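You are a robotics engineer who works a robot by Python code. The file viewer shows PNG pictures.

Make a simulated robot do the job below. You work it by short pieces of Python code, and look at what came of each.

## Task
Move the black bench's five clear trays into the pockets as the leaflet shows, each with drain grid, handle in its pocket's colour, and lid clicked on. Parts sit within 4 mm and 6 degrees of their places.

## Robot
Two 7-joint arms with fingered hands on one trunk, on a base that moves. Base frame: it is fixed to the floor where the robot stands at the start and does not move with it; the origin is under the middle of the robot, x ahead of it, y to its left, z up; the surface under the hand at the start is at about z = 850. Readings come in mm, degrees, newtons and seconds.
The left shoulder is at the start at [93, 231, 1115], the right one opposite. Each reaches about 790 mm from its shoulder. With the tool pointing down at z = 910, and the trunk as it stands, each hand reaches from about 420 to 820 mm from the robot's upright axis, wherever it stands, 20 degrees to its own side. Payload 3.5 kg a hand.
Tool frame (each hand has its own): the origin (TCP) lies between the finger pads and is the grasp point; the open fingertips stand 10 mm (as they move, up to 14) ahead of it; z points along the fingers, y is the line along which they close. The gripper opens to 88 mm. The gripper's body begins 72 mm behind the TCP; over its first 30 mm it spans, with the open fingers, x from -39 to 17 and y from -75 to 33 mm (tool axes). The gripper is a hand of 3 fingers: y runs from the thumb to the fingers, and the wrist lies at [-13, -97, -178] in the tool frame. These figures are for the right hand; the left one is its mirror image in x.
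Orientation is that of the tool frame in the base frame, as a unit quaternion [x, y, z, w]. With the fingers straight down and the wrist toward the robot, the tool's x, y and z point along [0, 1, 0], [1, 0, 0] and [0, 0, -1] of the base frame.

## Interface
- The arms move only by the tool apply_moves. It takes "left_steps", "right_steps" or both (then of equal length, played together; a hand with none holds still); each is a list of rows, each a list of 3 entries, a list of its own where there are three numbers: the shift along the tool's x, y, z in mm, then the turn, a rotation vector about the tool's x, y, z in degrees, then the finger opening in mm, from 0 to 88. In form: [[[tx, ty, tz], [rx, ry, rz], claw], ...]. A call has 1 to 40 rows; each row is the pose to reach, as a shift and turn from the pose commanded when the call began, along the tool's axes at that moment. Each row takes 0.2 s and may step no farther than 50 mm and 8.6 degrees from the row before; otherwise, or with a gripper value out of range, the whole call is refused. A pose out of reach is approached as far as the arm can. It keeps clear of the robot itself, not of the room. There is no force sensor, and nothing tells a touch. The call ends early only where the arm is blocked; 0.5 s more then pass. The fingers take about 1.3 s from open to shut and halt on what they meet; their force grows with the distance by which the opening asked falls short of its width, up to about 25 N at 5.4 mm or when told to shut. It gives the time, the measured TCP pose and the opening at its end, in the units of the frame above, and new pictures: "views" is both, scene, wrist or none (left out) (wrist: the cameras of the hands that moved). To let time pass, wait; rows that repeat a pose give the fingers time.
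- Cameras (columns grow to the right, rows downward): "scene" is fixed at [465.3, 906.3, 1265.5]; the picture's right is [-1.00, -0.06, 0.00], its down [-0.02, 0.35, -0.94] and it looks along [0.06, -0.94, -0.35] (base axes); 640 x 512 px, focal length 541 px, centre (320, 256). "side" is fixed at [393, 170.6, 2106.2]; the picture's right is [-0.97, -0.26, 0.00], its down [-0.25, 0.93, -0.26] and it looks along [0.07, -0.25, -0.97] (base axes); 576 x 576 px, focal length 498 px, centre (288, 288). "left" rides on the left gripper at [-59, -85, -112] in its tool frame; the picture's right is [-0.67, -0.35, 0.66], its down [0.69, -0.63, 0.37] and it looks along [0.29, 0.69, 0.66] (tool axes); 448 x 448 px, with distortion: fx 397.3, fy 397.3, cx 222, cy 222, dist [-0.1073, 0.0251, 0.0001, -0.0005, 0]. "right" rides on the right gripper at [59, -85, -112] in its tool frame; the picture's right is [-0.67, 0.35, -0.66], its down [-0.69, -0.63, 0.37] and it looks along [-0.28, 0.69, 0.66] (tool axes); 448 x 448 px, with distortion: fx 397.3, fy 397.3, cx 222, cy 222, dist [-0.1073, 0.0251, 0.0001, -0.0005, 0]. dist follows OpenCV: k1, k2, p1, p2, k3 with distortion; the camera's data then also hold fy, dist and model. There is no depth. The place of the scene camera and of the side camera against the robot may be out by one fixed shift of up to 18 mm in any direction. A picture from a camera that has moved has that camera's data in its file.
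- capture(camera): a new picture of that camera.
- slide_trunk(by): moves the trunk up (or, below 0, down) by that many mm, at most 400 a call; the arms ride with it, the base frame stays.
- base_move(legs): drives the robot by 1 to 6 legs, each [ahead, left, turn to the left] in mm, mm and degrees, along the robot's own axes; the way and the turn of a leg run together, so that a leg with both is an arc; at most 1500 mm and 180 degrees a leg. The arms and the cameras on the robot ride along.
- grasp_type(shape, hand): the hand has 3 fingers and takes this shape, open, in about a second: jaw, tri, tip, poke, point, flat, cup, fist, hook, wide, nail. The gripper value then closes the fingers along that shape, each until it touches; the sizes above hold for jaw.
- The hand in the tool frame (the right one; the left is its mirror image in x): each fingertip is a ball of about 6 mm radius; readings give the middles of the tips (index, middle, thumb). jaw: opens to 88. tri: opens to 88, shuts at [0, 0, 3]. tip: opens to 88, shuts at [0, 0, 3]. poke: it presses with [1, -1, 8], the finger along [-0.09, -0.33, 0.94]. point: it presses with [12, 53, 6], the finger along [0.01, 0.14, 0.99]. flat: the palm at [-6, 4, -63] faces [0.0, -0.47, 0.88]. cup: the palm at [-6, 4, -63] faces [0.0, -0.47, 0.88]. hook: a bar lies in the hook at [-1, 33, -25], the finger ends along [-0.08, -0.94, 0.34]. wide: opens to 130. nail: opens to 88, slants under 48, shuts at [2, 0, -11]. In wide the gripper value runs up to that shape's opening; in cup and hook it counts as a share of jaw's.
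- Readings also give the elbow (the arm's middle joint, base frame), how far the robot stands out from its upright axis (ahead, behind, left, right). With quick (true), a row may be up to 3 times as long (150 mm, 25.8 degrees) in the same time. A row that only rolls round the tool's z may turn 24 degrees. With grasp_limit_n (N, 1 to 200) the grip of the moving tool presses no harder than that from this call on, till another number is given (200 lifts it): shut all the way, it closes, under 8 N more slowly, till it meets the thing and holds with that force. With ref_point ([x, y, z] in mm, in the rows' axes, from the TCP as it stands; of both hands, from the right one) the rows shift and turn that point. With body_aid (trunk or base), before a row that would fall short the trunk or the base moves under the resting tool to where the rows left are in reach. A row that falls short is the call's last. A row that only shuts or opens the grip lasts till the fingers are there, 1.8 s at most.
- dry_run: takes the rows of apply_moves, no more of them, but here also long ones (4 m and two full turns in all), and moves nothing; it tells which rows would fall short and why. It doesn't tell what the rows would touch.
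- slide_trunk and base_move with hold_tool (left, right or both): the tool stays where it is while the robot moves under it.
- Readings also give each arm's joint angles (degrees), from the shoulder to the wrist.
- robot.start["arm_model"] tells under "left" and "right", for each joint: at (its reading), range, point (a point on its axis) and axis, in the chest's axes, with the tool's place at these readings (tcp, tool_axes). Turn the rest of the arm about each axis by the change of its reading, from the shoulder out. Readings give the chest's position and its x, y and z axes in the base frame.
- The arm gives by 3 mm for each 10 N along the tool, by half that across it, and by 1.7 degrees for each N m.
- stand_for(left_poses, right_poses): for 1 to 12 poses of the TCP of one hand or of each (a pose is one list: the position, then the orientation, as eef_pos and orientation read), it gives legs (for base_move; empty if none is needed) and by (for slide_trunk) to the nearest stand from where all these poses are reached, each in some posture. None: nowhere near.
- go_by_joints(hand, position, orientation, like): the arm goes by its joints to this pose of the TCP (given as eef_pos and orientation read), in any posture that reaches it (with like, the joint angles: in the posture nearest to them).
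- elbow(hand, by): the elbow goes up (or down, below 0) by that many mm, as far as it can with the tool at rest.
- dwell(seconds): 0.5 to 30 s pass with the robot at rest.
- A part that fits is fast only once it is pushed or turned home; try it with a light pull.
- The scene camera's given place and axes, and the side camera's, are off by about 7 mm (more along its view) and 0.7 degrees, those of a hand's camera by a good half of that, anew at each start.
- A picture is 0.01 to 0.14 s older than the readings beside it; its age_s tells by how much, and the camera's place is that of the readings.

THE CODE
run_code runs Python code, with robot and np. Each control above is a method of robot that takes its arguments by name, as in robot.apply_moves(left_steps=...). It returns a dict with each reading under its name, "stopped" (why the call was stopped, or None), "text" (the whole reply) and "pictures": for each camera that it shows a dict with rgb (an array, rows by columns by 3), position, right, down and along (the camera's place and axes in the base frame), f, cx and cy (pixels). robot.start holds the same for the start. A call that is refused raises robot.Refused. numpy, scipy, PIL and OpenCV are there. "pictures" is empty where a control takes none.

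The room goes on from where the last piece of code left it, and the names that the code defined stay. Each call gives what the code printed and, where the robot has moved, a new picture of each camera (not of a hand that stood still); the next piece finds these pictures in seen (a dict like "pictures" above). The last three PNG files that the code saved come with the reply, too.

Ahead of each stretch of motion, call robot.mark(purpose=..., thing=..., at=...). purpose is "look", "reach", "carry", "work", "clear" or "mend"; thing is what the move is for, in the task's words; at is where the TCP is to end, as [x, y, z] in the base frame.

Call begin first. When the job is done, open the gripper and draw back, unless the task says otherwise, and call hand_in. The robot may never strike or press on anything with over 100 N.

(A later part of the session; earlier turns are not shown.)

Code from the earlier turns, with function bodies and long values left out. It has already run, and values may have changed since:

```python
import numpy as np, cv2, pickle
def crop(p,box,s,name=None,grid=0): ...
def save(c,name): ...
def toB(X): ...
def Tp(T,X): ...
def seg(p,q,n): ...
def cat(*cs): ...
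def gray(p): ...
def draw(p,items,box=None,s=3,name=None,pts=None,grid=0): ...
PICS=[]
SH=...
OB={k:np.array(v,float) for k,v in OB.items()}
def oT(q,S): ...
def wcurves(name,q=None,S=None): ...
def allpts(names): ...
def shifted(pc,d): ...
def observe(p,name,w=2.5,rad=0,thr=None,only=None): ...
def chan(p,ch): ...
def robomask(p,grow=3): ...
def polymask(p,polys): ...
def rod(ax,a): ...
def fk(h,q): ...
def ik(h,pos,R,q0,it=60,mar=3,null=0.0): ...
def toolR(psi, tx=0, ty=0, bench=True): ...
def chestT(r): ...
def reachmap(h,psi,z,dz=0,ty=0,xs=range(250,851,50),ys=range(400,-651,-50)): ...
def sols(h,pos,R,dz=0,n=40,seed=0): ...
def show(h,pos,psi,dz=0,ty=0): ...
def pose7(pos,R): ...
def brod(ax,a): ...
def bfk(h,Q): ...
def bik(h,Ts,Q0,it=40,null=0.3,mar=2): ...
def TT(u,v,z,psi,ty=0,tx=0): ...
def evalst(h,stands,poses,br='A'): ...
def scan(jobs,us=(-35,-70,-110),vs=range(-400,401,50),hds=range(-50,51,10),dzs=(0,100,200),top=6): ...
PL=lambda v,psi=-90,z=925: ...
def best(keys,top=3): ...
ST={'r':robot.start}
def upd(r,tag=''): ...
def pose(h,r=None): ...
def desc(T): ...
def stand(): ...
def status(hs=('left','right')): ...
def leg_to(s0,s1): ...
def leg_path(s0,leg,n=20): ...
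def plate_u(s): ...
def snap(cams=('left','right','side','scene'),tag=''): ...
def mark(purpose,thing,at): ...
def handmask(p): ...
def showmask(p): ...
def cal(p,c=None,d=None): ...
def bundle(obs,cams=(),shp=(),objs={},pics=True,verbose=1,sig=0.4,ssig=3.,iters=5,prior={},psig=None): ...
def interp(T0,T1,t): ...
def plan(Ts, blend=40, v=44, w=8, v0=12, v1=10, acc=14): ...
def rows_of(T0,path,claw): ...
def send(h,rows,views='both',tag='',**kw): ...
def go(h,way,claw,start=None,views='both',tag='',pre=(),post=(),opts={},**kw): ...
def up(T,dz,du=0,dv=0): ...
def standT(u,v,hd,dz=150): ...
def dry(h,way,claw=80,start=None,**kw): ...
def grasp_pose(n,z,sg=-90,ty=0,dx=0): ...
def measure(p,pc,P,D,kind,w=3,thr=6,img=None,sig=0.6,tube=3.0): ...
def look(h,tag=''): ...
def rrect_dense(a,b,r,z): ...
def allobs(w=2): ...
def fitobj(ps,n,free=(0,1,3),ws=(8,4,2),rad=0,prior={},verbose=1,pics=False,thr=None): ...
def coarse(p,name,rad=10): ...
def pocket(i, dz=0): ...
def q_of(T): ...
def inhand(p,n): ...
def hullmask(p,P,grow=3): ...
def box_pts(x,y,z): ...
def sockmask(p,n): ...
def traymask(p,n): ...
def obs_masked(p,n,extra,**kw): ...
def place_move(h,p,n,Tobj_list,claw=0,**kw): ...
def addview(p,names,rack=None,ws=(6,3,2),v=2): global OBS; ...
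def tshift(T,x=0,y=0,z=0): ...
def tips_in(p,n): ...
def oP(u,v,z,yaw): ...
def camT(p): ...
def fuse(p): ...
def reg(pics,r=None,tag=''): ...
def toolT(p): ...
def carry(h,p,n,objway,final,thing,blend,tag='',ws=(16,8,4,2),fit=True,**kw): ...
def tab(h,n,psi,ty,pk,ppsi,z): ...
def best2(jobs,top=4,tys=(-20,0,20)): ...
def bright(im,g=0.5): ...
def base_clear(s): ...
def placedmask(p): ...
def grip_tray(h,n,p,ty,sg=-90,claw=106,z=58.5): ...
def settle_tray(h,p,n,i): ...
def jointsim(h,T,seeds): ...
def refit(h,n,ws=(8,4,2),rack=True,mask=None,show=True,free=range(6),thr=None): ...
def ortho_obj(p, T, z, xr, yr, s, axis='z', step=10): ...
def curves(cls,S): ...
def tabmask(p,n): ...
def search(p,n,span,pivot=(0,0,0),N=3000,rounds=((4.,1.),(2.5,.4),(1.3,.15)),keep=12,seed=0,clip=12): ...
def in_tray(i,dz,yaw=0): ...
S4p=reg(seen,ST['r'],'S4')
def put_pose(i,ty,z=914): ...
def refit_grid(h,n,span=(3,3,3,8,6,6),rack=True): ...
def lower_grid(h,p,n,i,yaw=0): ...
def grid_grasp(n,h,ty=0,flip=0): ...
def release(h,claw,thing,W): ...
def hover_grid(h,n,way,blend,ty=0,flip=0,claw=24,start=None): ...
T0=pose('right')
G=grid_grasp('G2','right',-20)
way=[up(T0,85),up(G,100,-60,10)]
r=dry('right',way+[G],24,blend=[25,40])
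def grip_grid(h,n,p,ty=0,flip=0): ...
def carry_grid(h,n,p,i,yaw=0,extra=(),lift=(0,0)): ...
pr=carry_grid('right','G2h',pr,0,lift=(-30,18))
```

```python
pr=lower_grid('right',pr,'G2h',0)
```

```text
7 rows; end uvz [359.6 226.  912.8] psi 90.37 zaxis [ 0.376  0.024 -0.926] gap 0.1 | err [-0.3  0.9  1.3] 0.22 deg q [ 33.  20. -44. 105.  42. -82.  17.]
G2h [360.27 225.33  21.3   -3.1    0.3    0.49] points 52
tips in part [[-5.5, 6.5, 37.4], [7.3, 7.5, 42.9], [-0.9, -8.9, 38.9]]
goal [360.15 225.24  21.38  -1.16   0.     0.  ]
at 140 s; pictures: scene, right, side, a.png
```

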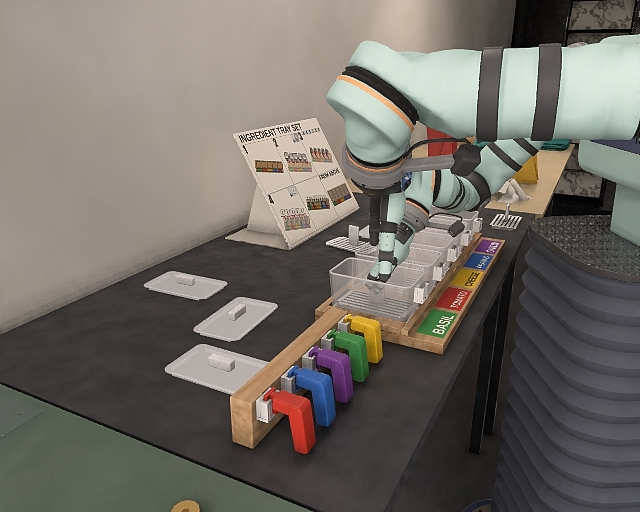

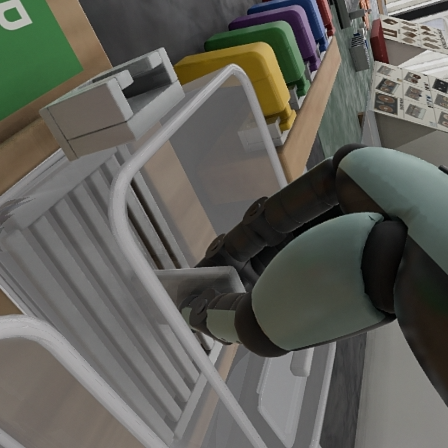

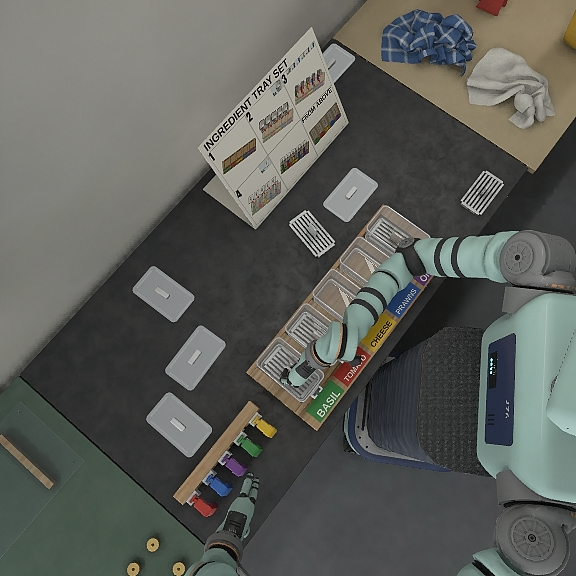

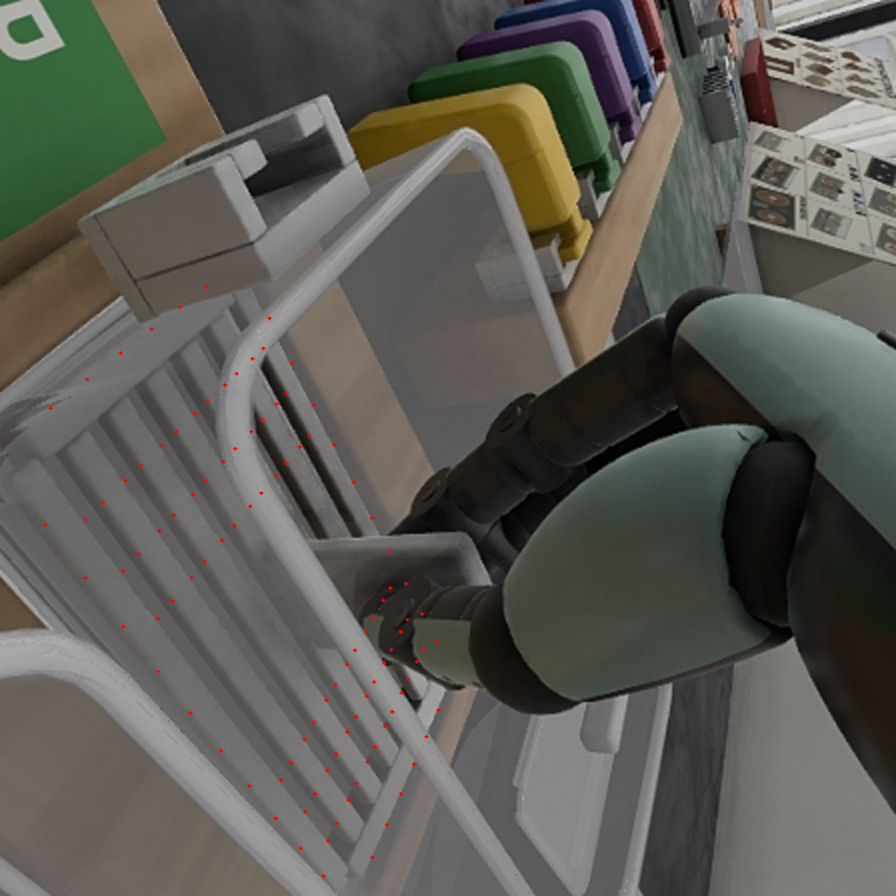

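```python
T0=pose('right'); G=grid_grasp('G3','right',15)
way=[up(T0,85),up(G,115,-10,35)]
r=dry('right',way+[G,up(G,115),up(put_pose(2,15),105),put_pose(2,15)],24,blend=[25,45,0,30,20])
if 'every row' in r['text']:
    release('right',22,'drain grid',way[0])
    pr=hover_grid('right','G3',way,[25,45],15,start=T0,claw=22)
```

```text
dry 24 rows: every row is in reach
dry 15 rows: every row is in reach
14 rows; end uvz [ 548.7 -104.5  932.4] psi 75.33 zaxis [-0.246  0.067 -0.967] gap 21.1 | err [-2.  -1.7  0.8] 0.32 deg q [  22.   49.    0.   77.  115. -100.  -12.]
ri115:n78,0.55
G3 [ 543.64 -103.14    0.    -13.54    0.      0.  ] [0.08 0.04 0.05]
at 145 s; pictures: scene, right, side, a.png
```

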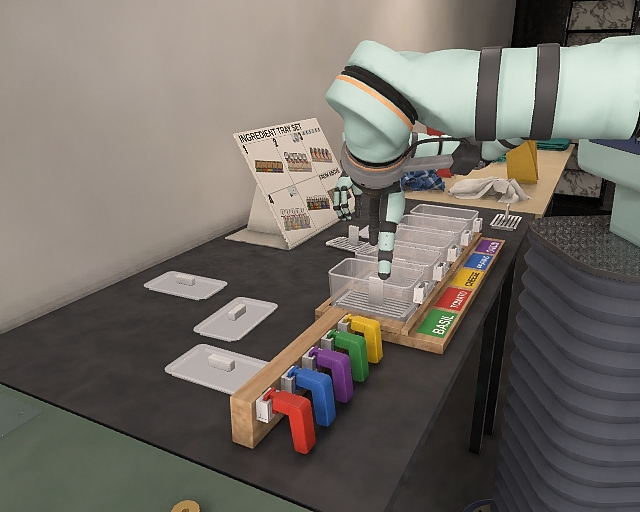

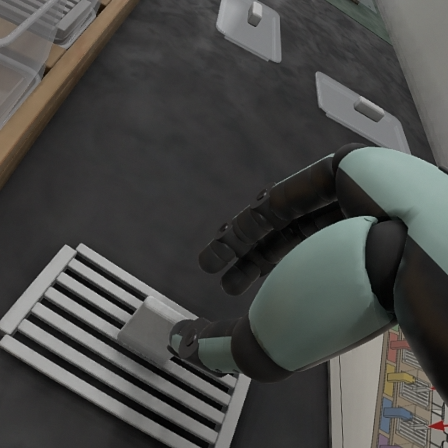

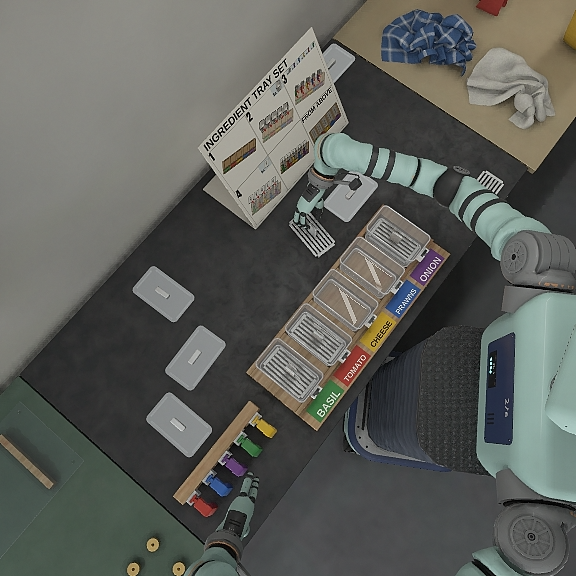

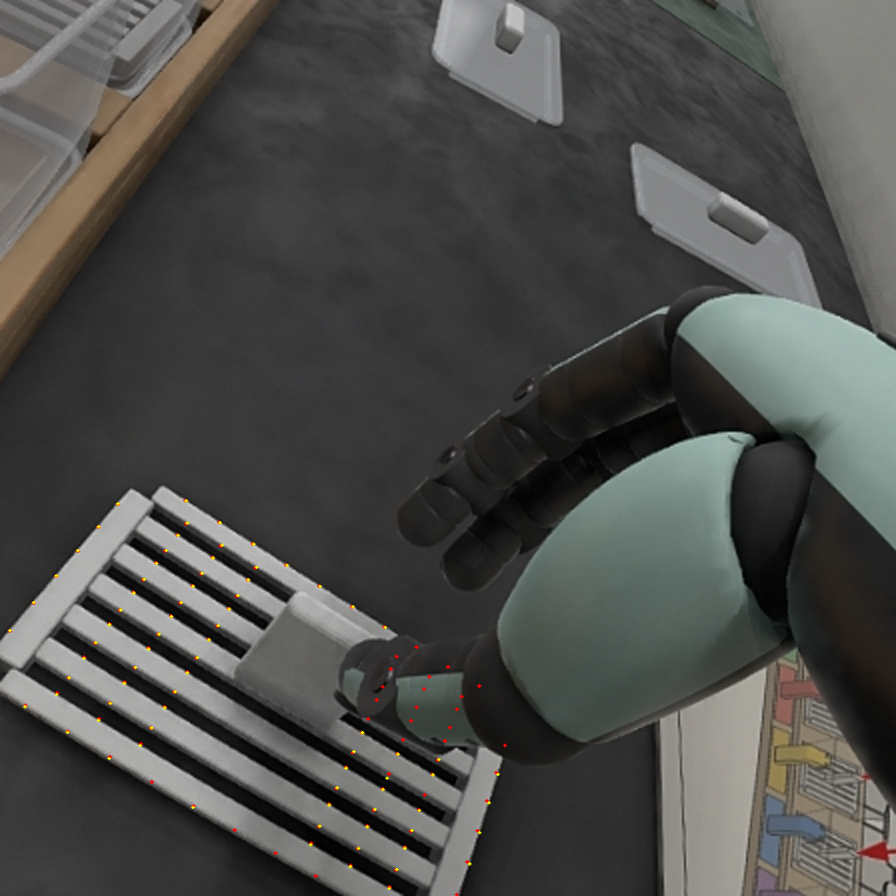

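```python
print(np.round(toB(ST['r']['right_elbow'])))
def grip_grid(h,n,p,ty=0,flip=0,claw=22):
    G=grid_grasp(n,h,ty,flip)
    r=go(h,[G],claw,start=toolT(p),post=[0,0,0],opts=dict(grasp_limit_n=5),tag='grip '+n,v=25); print(r['clock'],r[h+'_fingertips'])
    OB[n+'h']=np.r_[OB[n][:4],0,0]
    return refit_grid(h,n+'h',span=(4,4,2,7,5,8),rack=False)
pr=grip_grid('right','G3',pr,15); print(np.round(toB(ST['r']['right_elbow'])))
if ST['r']['right_finger_gap']<6 and abs(OB['G3h'][2])<3: pr=carry_grid('right','G3h',pr,2); print(np.round(toB(ST['r']['right_elbow'])))
```

```text
[ 314. -324. 1074.]
6 rows; end uvz [ 541.7 -101.5  891.8] psi 75.25 zaxis [-0.257  0.062 -0.964] gap 0.8 | err [-0.8  0.3 -1.8] 0.52 deg q [ 20.  46.  -1.  74. 111. -97. -17.]
147.8 [[4.9, 5.2, 2.7], [-8.5, 5.6, 4.1], [0.5, -9.2, 3.0]]
G3h [ 543.97 -104.46    0.37  -14.43   -1.08    0.06] points 77
tips in part [[-7.4, 6.4, 40.8], [5.2, 6.8, 36.0], [-3.3, -8.0, 39.2]]
[ 306. -315. 1057.]
dry 12 rows: every row is in reach
11 rows; end uvz [357.5  10.4 992.7] psi 89.51 zaxis [-0.261  0.017 -0.965] gap 0.7 | err [-0.5  1.8  1.4] 0.23 deg q [ 16.  49. -11. 122. 112. -98.  17.]
G3h [359.12   7.15 100.87  -0.29  -1.16   1.73] points 72
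tips in part [[-7.5, 6.2, 40.9], [5.2, 6.7, 36.5], [-3.3, -8.2, 39.1]]
goal [360.03   7.37  21.18  -0.34   0.     0.  ]
[ 290. -331. 1060.]
at 150 s; pictures: scene, right, side, a.png
```

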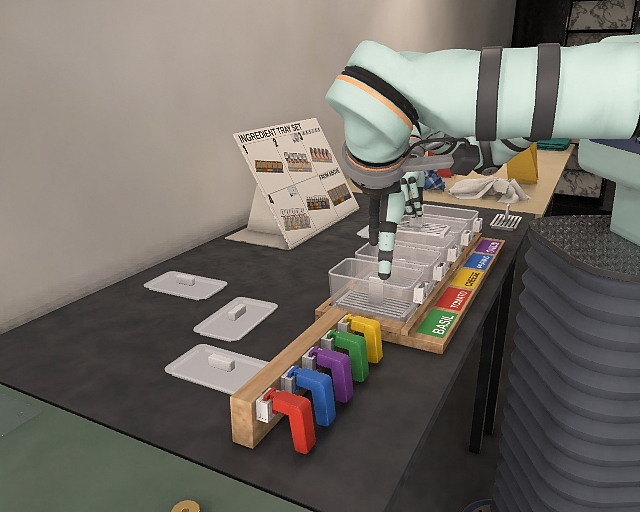

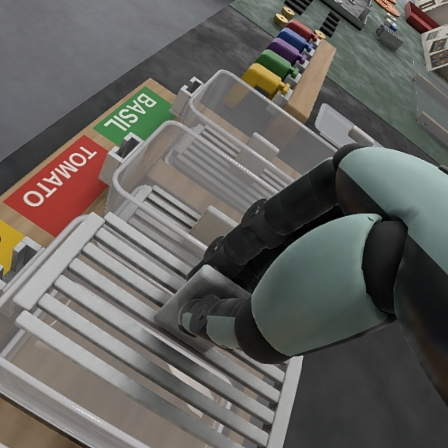

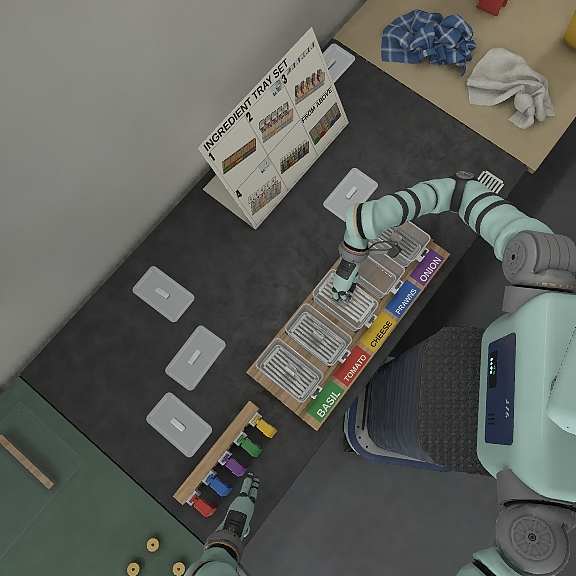

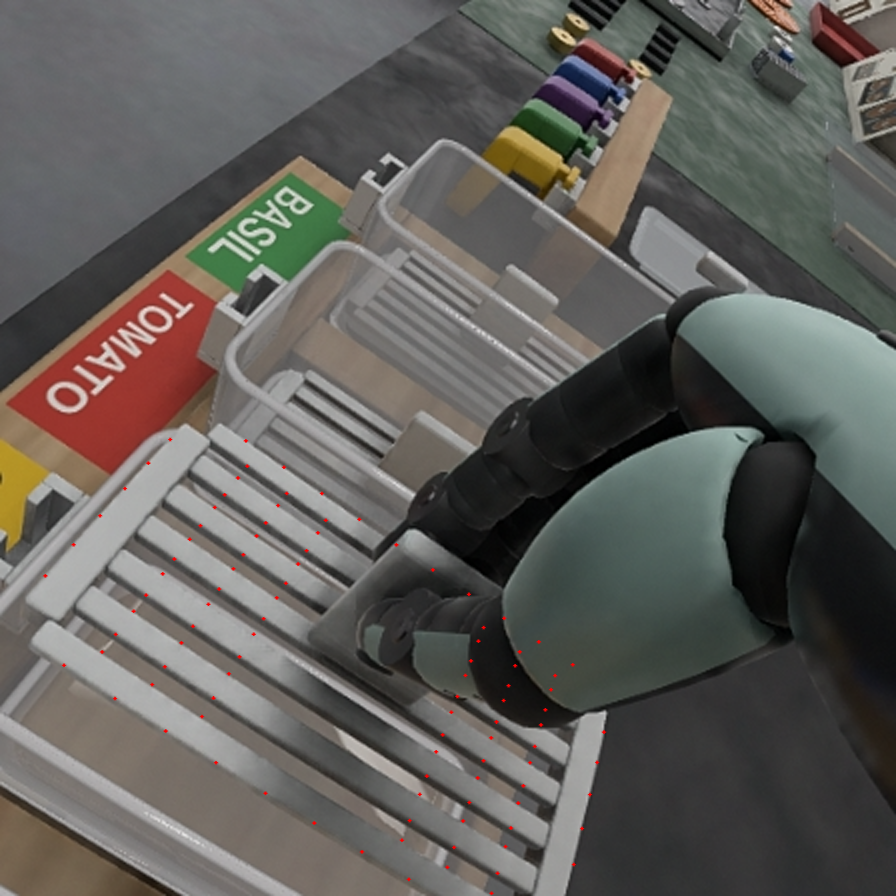

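```python
pr=lower_grid('right',pr,'G3h',2); print(np.round(toB(ST['r']['right_elbow'])))
```

```text
7 rows; end uvz [356.4   8.3 911.9] psi 89.55 zaxis [-0.233  0.037 -0.972] gap 0.9 | err [-1.5  0.   0.1] 0.17 deg q [  8.  40. -12. 115. 100. -94.   2.]
G3h [355.28   7.48  19.58  -0.59   1.24  -0.83] points 55
tips in part [[-3.9, 6.2, 41.9], [9.2, 5.9, 36.9], [0.4, -8.2, 40.3]]
goal [360.03   7.37  21.38  -0.34   0.     0.  ]
[ 245. -324. 1019.]
at 152 s; pictures: scene, right, side, a.png
```

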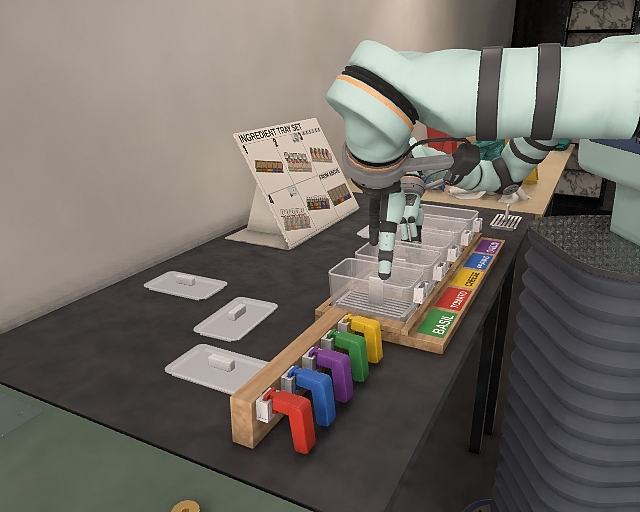

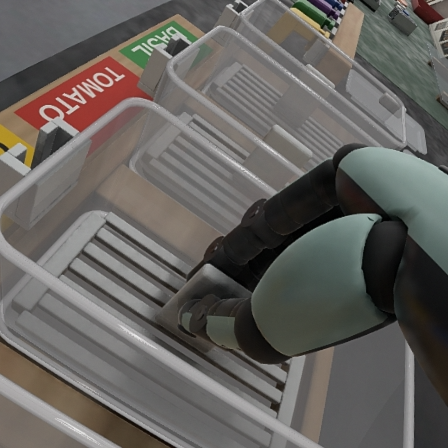

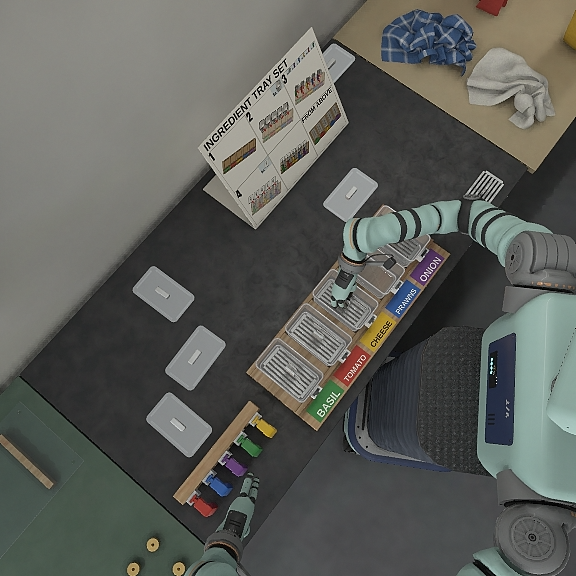

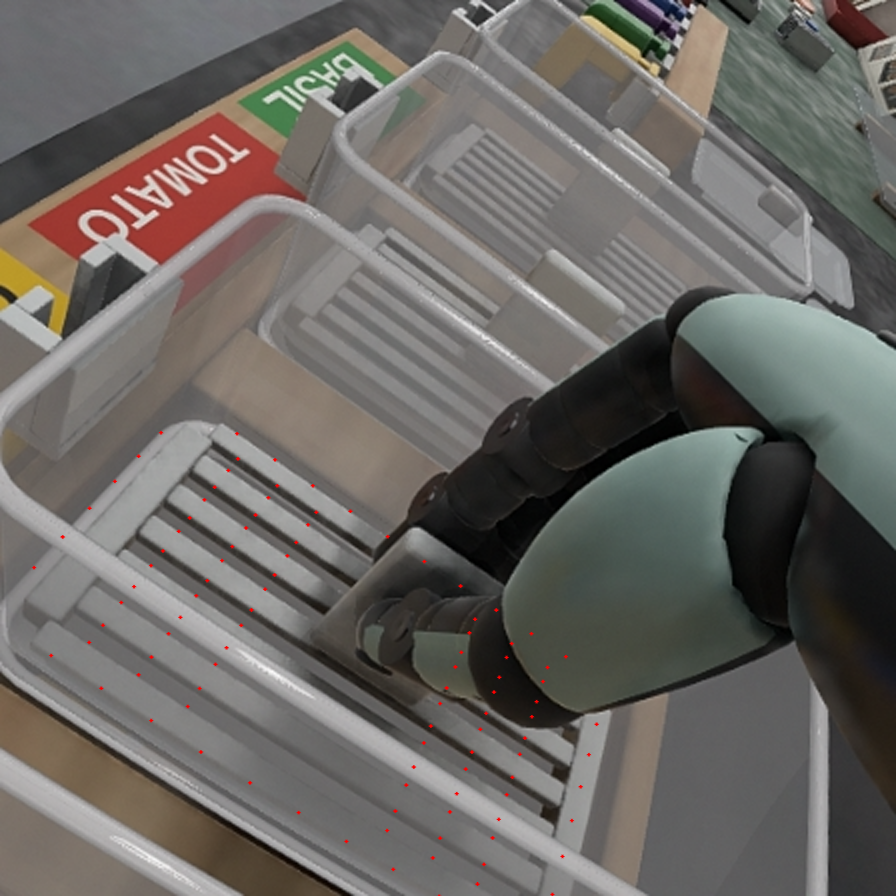

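```python
T0=pose('right'); W=up(T0,115,5,0)
mark('clear','drain grid',W[:3,3])
r=go('right',[W],22,pre=[22],v0=8,tag='clear of P2')
Th=oT([0,0,0,0],SH)
print([(p['id'],p['cam'],p['tag']) for p in PICS if p['cam'] in('left','right')])
crop(S4p['left'],(220,190,380,400),6,'a.png',grid=10)
crop(S4p['right'],(60,100,290,340),5,'b.png',grid=10)
```

```text
7 rows; end uvz [ 359.6    7.7 1024.4] psi 89.67 zaxis [-0.232  0.035 -0.972] gap 21.4 | err [-1.8 -0.6 -2.5] 0.16 deg q [ 19.  52.  -9. 124. 115. -98.  20.]
[(1, 'right', 'start'), (2, 'left', 'start'), (5, 'right', 'S1'), (6, 'left', 'S1'), (9, 'right', 'S1 high'), (10, 'left', 'S1 high'), (13, 'left', 'hover T2'), (14, 'left', ''), (17, 'left', 'grip T2'), (19, 'left', 'T2 over pocket'), (21, 'left', 'T2 at rails'), (23, 'left', 'T2 released'), (25, 'left', 'hover T1'), (27, 'left', 'grip T1'), (29, 'left', 'T1 over pocket'), (31, 'left', 'T1 seated'), (33, 'left', 'hover T3'), (35, 'left', 'grip T3'), (37, 'left', 'T3 over pocket'), (39, 'left', 'T3 seated'), (41, 'left', 'T3 seated 2'), (45, 'left', 'clear of P1'), (47, 'right', 'S3'), (48, 'left', 'S3'), (51, 'left', 'hover T5'), (53, 'left', 'grip T5'), (55, 'left', 'T5 over pocket'), (57, 'left', 'T5h at rails'), (59, 'left', 'T5h seated'), (61, 'left', 'clear of P3'), (62, 'right', 'right pre T4'), (64, 'right', 'hover T4'), (66, 'right', 'grip T4'), (68, 'right', 'grip T4 b'), (70, 'right', 'T4 over pocket'), (72, 'right', 'T4h at rails'), (74, 'right', 'T4h seated'), (76, 'right', 'hover G4'), (78, 'right', 'grip G4'), (81, 'right', 'G4 over tray'), (83, 'right', 'G4 down'), (85, 'right', 'G4 released'), (87, 'right', 'clear of P4'), (89, 'right', 'S4'), (90, 'left', 'S4'), (93, 'right', 'hover G1'), (95, 'right', 'grip G1'), (97, 'right', 'G1h over tray'), (99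, 'right', 'G1 aligned'), (101, 'right', 'G1 lighter'), (103, 'right', 'G1 aligned'), (105, 'right', 'G1h down'), (107, 'right', 'hover G2'), (109, 'right', 'grip G2'), (111, 'right', 'G2h over tray'), (113, 'right', 'G2h down'), (115, 'right', 'hover G3'), (117, 'right', 'grip G3'), (119, 'right', 'G3h over tray'), (121, 'right', 'G3h down'), (123, 'right', 'clear of P2')]
at 155 s; pictures: scene, right, side, a.png, b.png
```

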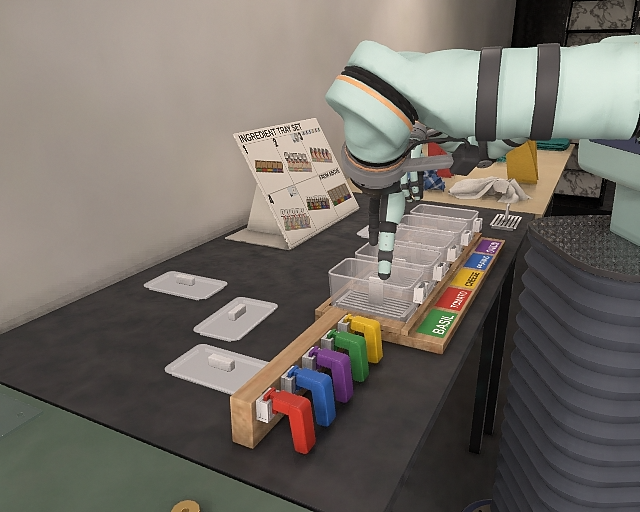

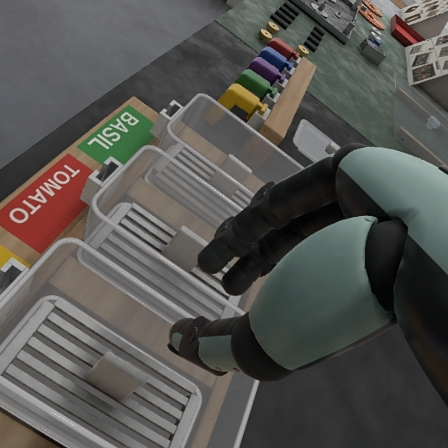

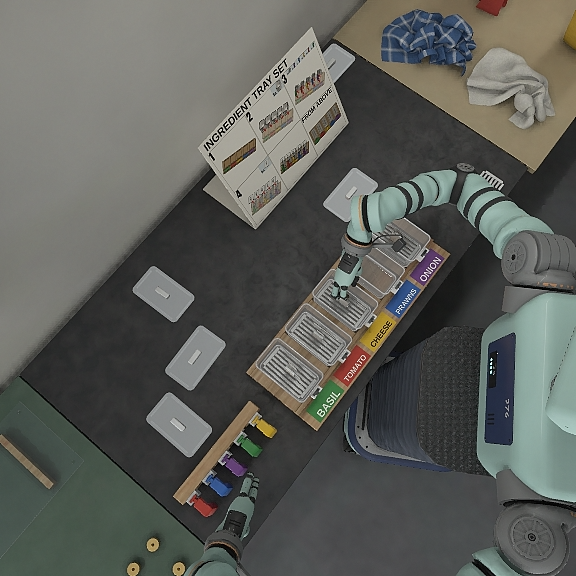

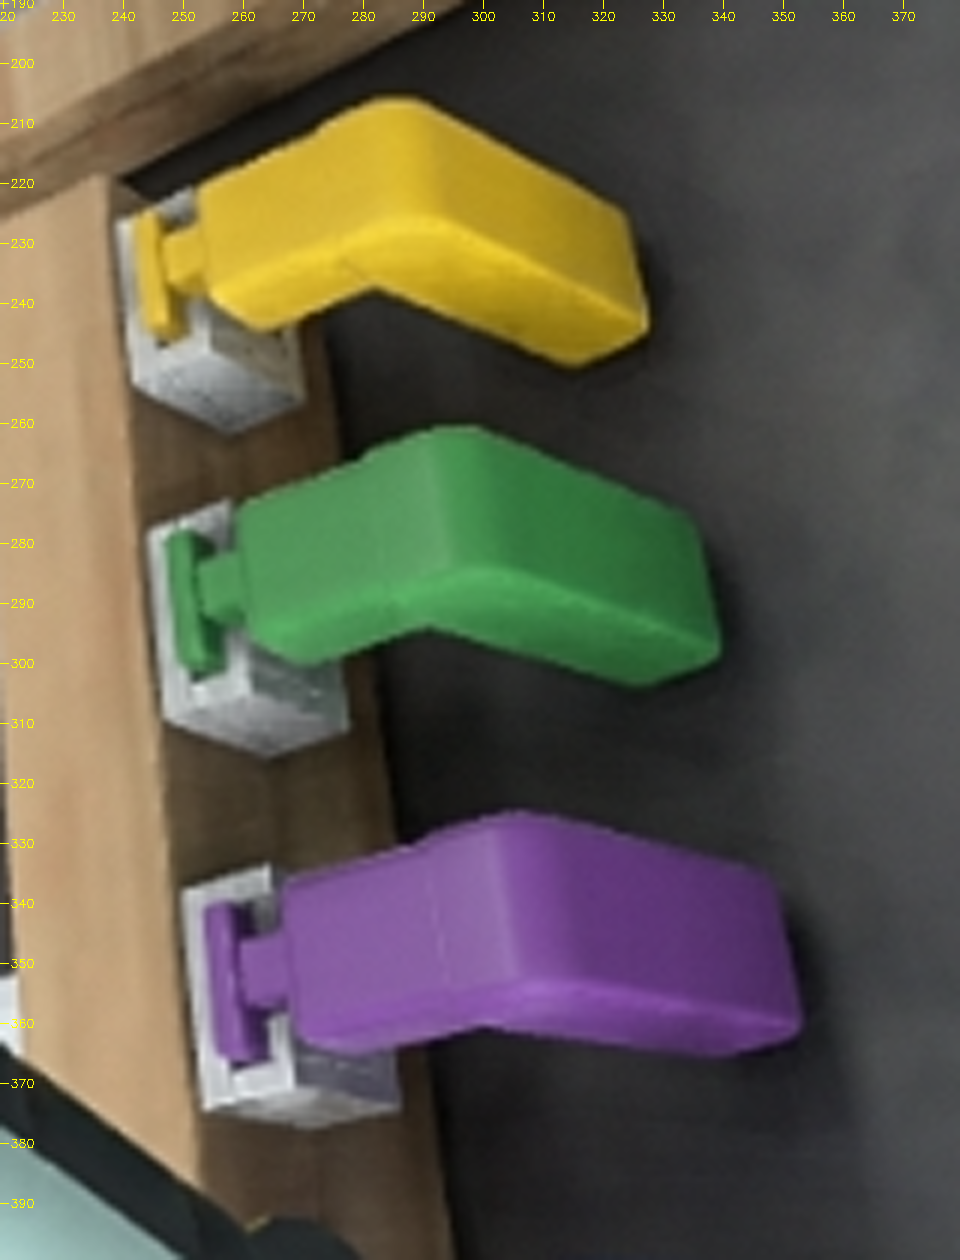

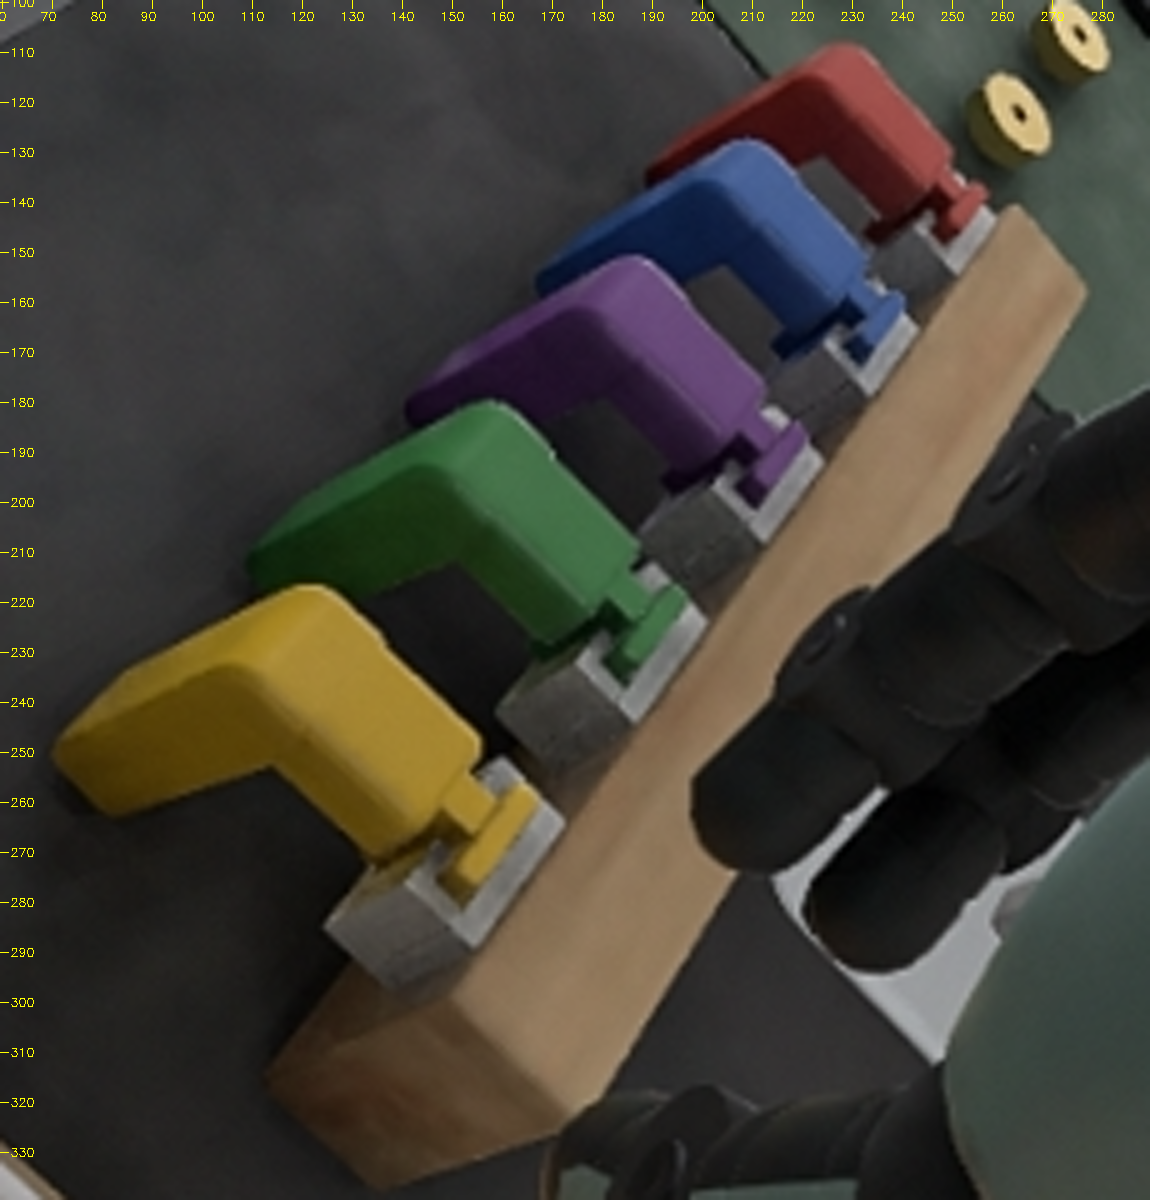

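```python
def tmpfit(i,src):
    n='Tx%d'%i; OB[n]=np.r_[OB[src][:4],0,0]
    if src[:2]=='Tp': OB[n][2]=SH['rh']
    p=PICS[i]; search(p,n,(3,3,2,1,1,2),N=1500); o=fitobj(p,n,free=range(6),ws=(4,3,2),verbose=0); print(n,np.round(OB[n],2),sum(len(x['idx']) for x in o)); return n
for i,src in ((14,'T2'),(64,'T4'),(66,'T4'),(59,'Tp3'),(41,'Tp1'),(23,'Tp2'),(35,'T3'),(113,'Tp0')): tmpfit(i,src)
ids=[14,64,66,59,41,23,35,113]
z=66
ims=[ortho_obj(PICS[i],oT(OB['Tx%d'%i],SH),z,(-98,-66),(-22,22),11,'z',5) for i in ids]
save(np.vstack([np.hstack(ims[:4]),np.hstack(ims[4:])]),'a.png')
```

```text
Tx14 [717.19 142.83   0.13  -0.4    0.02   0.06] 69
Tx64 [ 665.84 -519.7     0.03   -3.08    0.02    0.04] 67
Tx66 [ 666.29 -521.36    0.57   -3.4     0.12   -0.11] 54
Tx59 [ 358.79 -103.87   17.1    -0.65   -0.17    0.07] 51
Tx41 [359.14 115.65  17.72   0.64  -0.02   0.06] 52
Tx23 [361.16   7.64  18.12  -0.26   0.04   0.03] 53
Tx35 [526.18  57.16  -0.89  87.88  -0.09  -0.03] 47
Tx113 [359.6  224.97  21.49  -1.3    1.49  -0.68] 34
at 155 s; pictures: a.png
```

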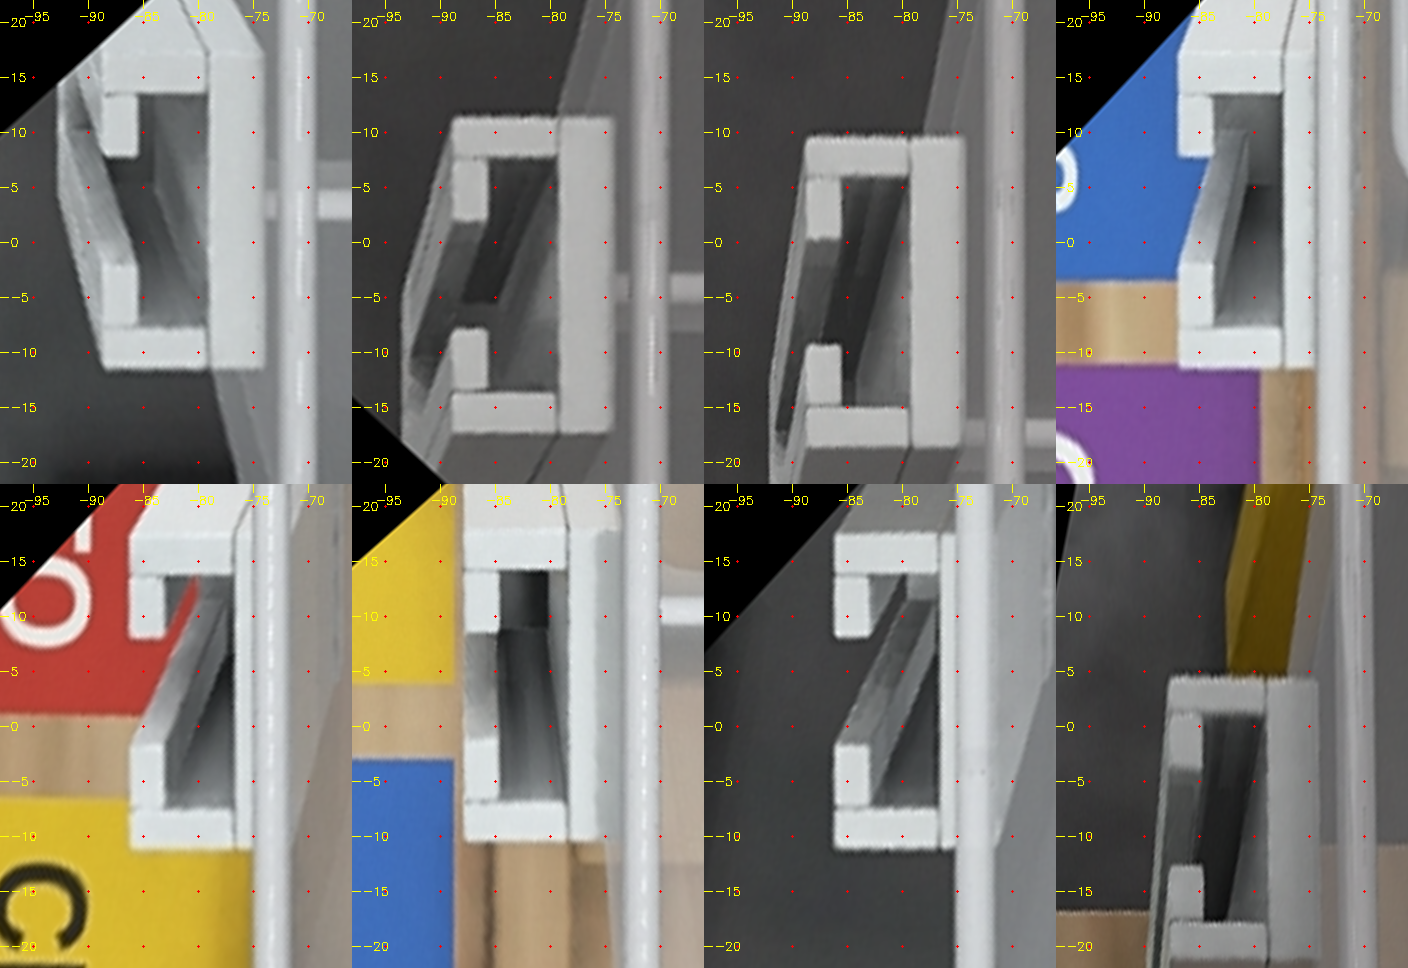

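```python
ids=[14,64,66,59,41,23,35,13]; OB['Tx13']=OB['Tx14']
z=62
ims=[ortho_obj(PICS[i],oT(OB['Tx%d'%i],SH),z,(-96,-66),(-20,20),12,'z',2) for i in ids[:7]]
save(np.vstack([np.hstack(ims[:3]),np.hstack(ims[3:6])]),'a.png')
save(np.hstack([ortho_obj(PICS[66],oT(OB['Tx66'],SH),-15,(-96,-66),(25,72),14,'y',5),ortho_obj(PICS[23],oT(OB['Tx23'],SH),15,(-96,-66),(25,72),14,'y',5),ortho_obj(PICS[51],oT(OB['T4'],SH),-88,(-20,20),(25,72),14,'x',5)]),'b.png')
```

```text
at 155 s; pictures: a.png, b.png
```

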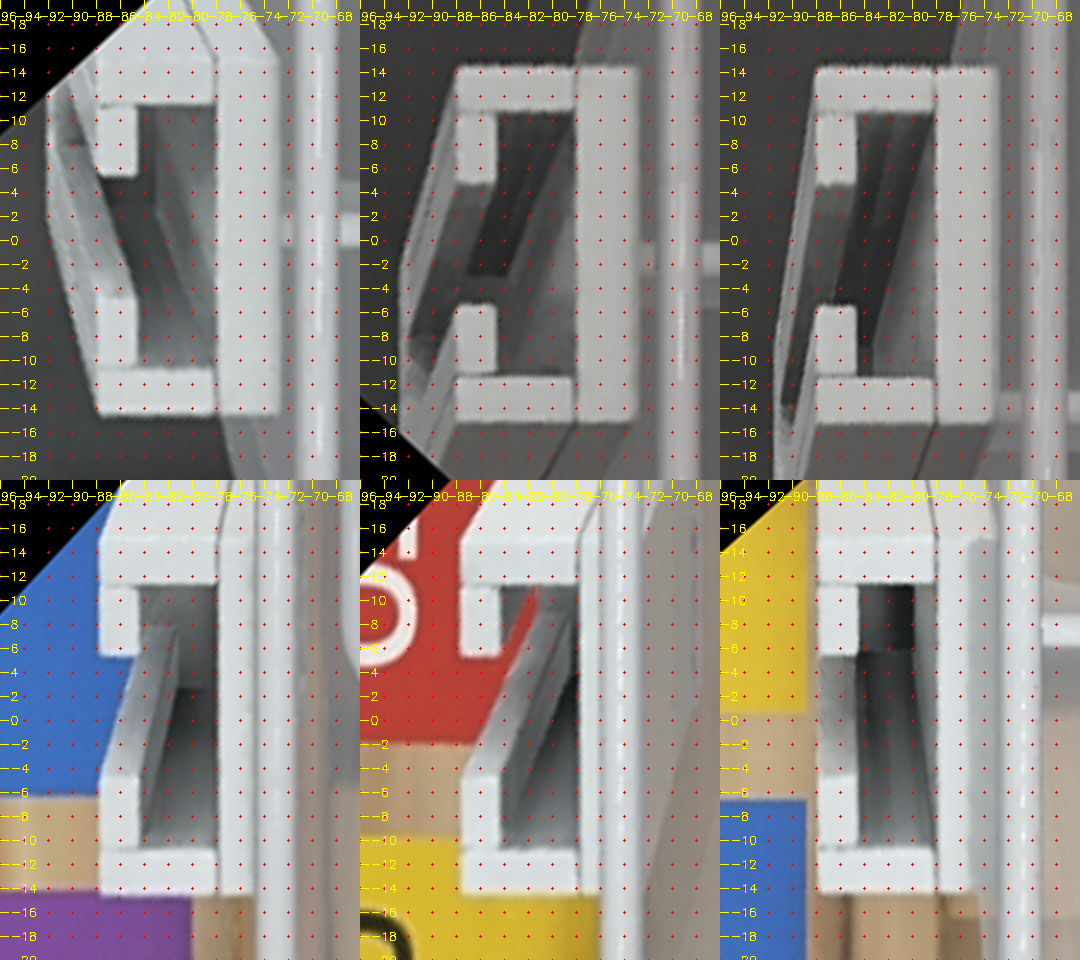

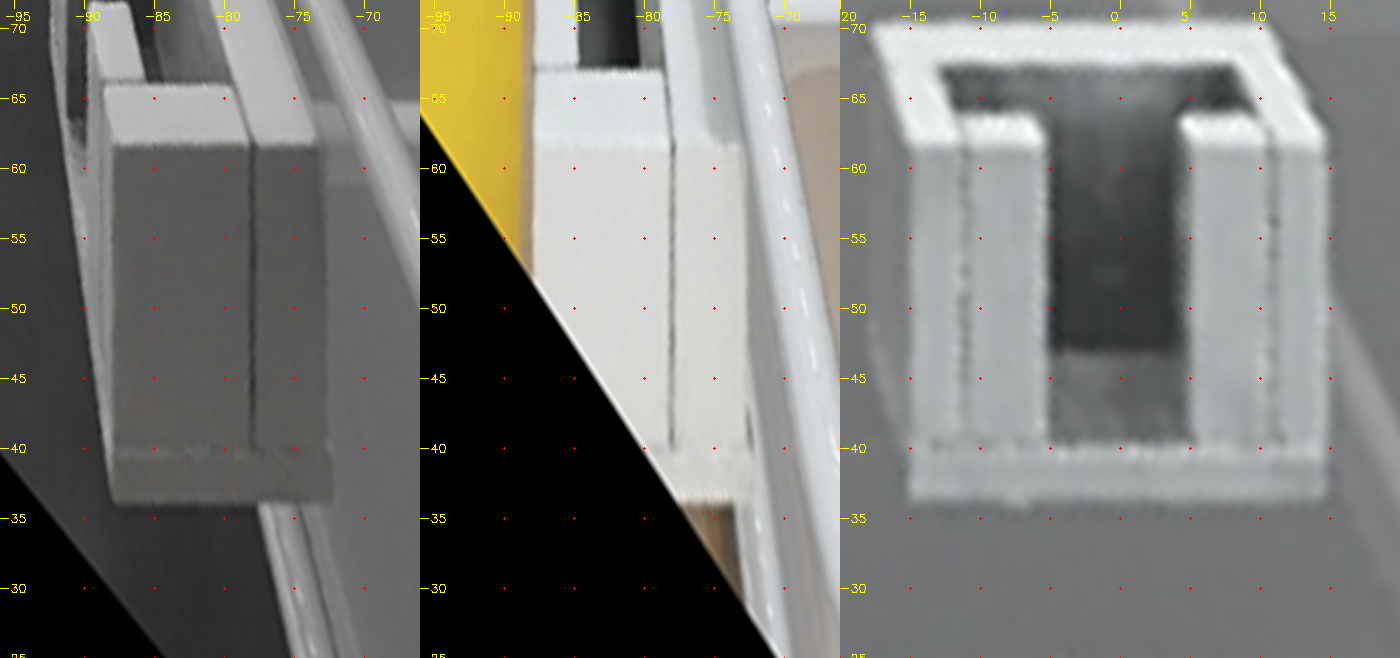

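```python
for i in (89,90,111,97,103):
    p=PICS[i]; m=placedmask(p)|handmask(p)
    if i in(111,97,103): m|=hullmask(p,Tp(toolT(p),box_pts((-70,70),(-40,40),(30,50))),5)
    for w in (3,2):
        oR=obs_masked(p,'R',m,w=w,thr=5)
        if oR: bundle(oR,verbose=0,iters=3)
    print(i,np.round(p.get('d',np.zeros(6)),2),sum(len(x['idx']) for x in oR))
Ts=oT([355,360,0,-0.28],SH)
z=56
save(np.hstack([ortho_obj(PICS[i],Ts,z,(-70,30),(-30,90),5,'z',10) for i in (90,89,111)]),'a.png')
z=60
save(np.hstack([ortho_obj(PICS[i],Ts,z,(-70,30),(-30,90),5,'z',10) for i in (90,89,111)]),'b.png')
save(np.hstack([ortho_obj(PICS[i],Ts,y,(-75,40),(-5,80),6,'y',10) for i,y in ((111,-11),(0,238))]),'c.png')
```

```text
89 [0. 0. 0. 0. 0. 0.] 0
90 [ 0.33 -0.02  0.02 -0.07  0.02 -0.08] 54
111 [0. 0. 0. 0. 0. 0.] 0
97 [-0.29  0.34  0.02 -0.04 -0.03 -0.02] 12
103 [-0.1   0.13  0.05 -0.02 -0.01 -0.01] 10
at 155 s; pictures: a.png, b.png, c.png
```

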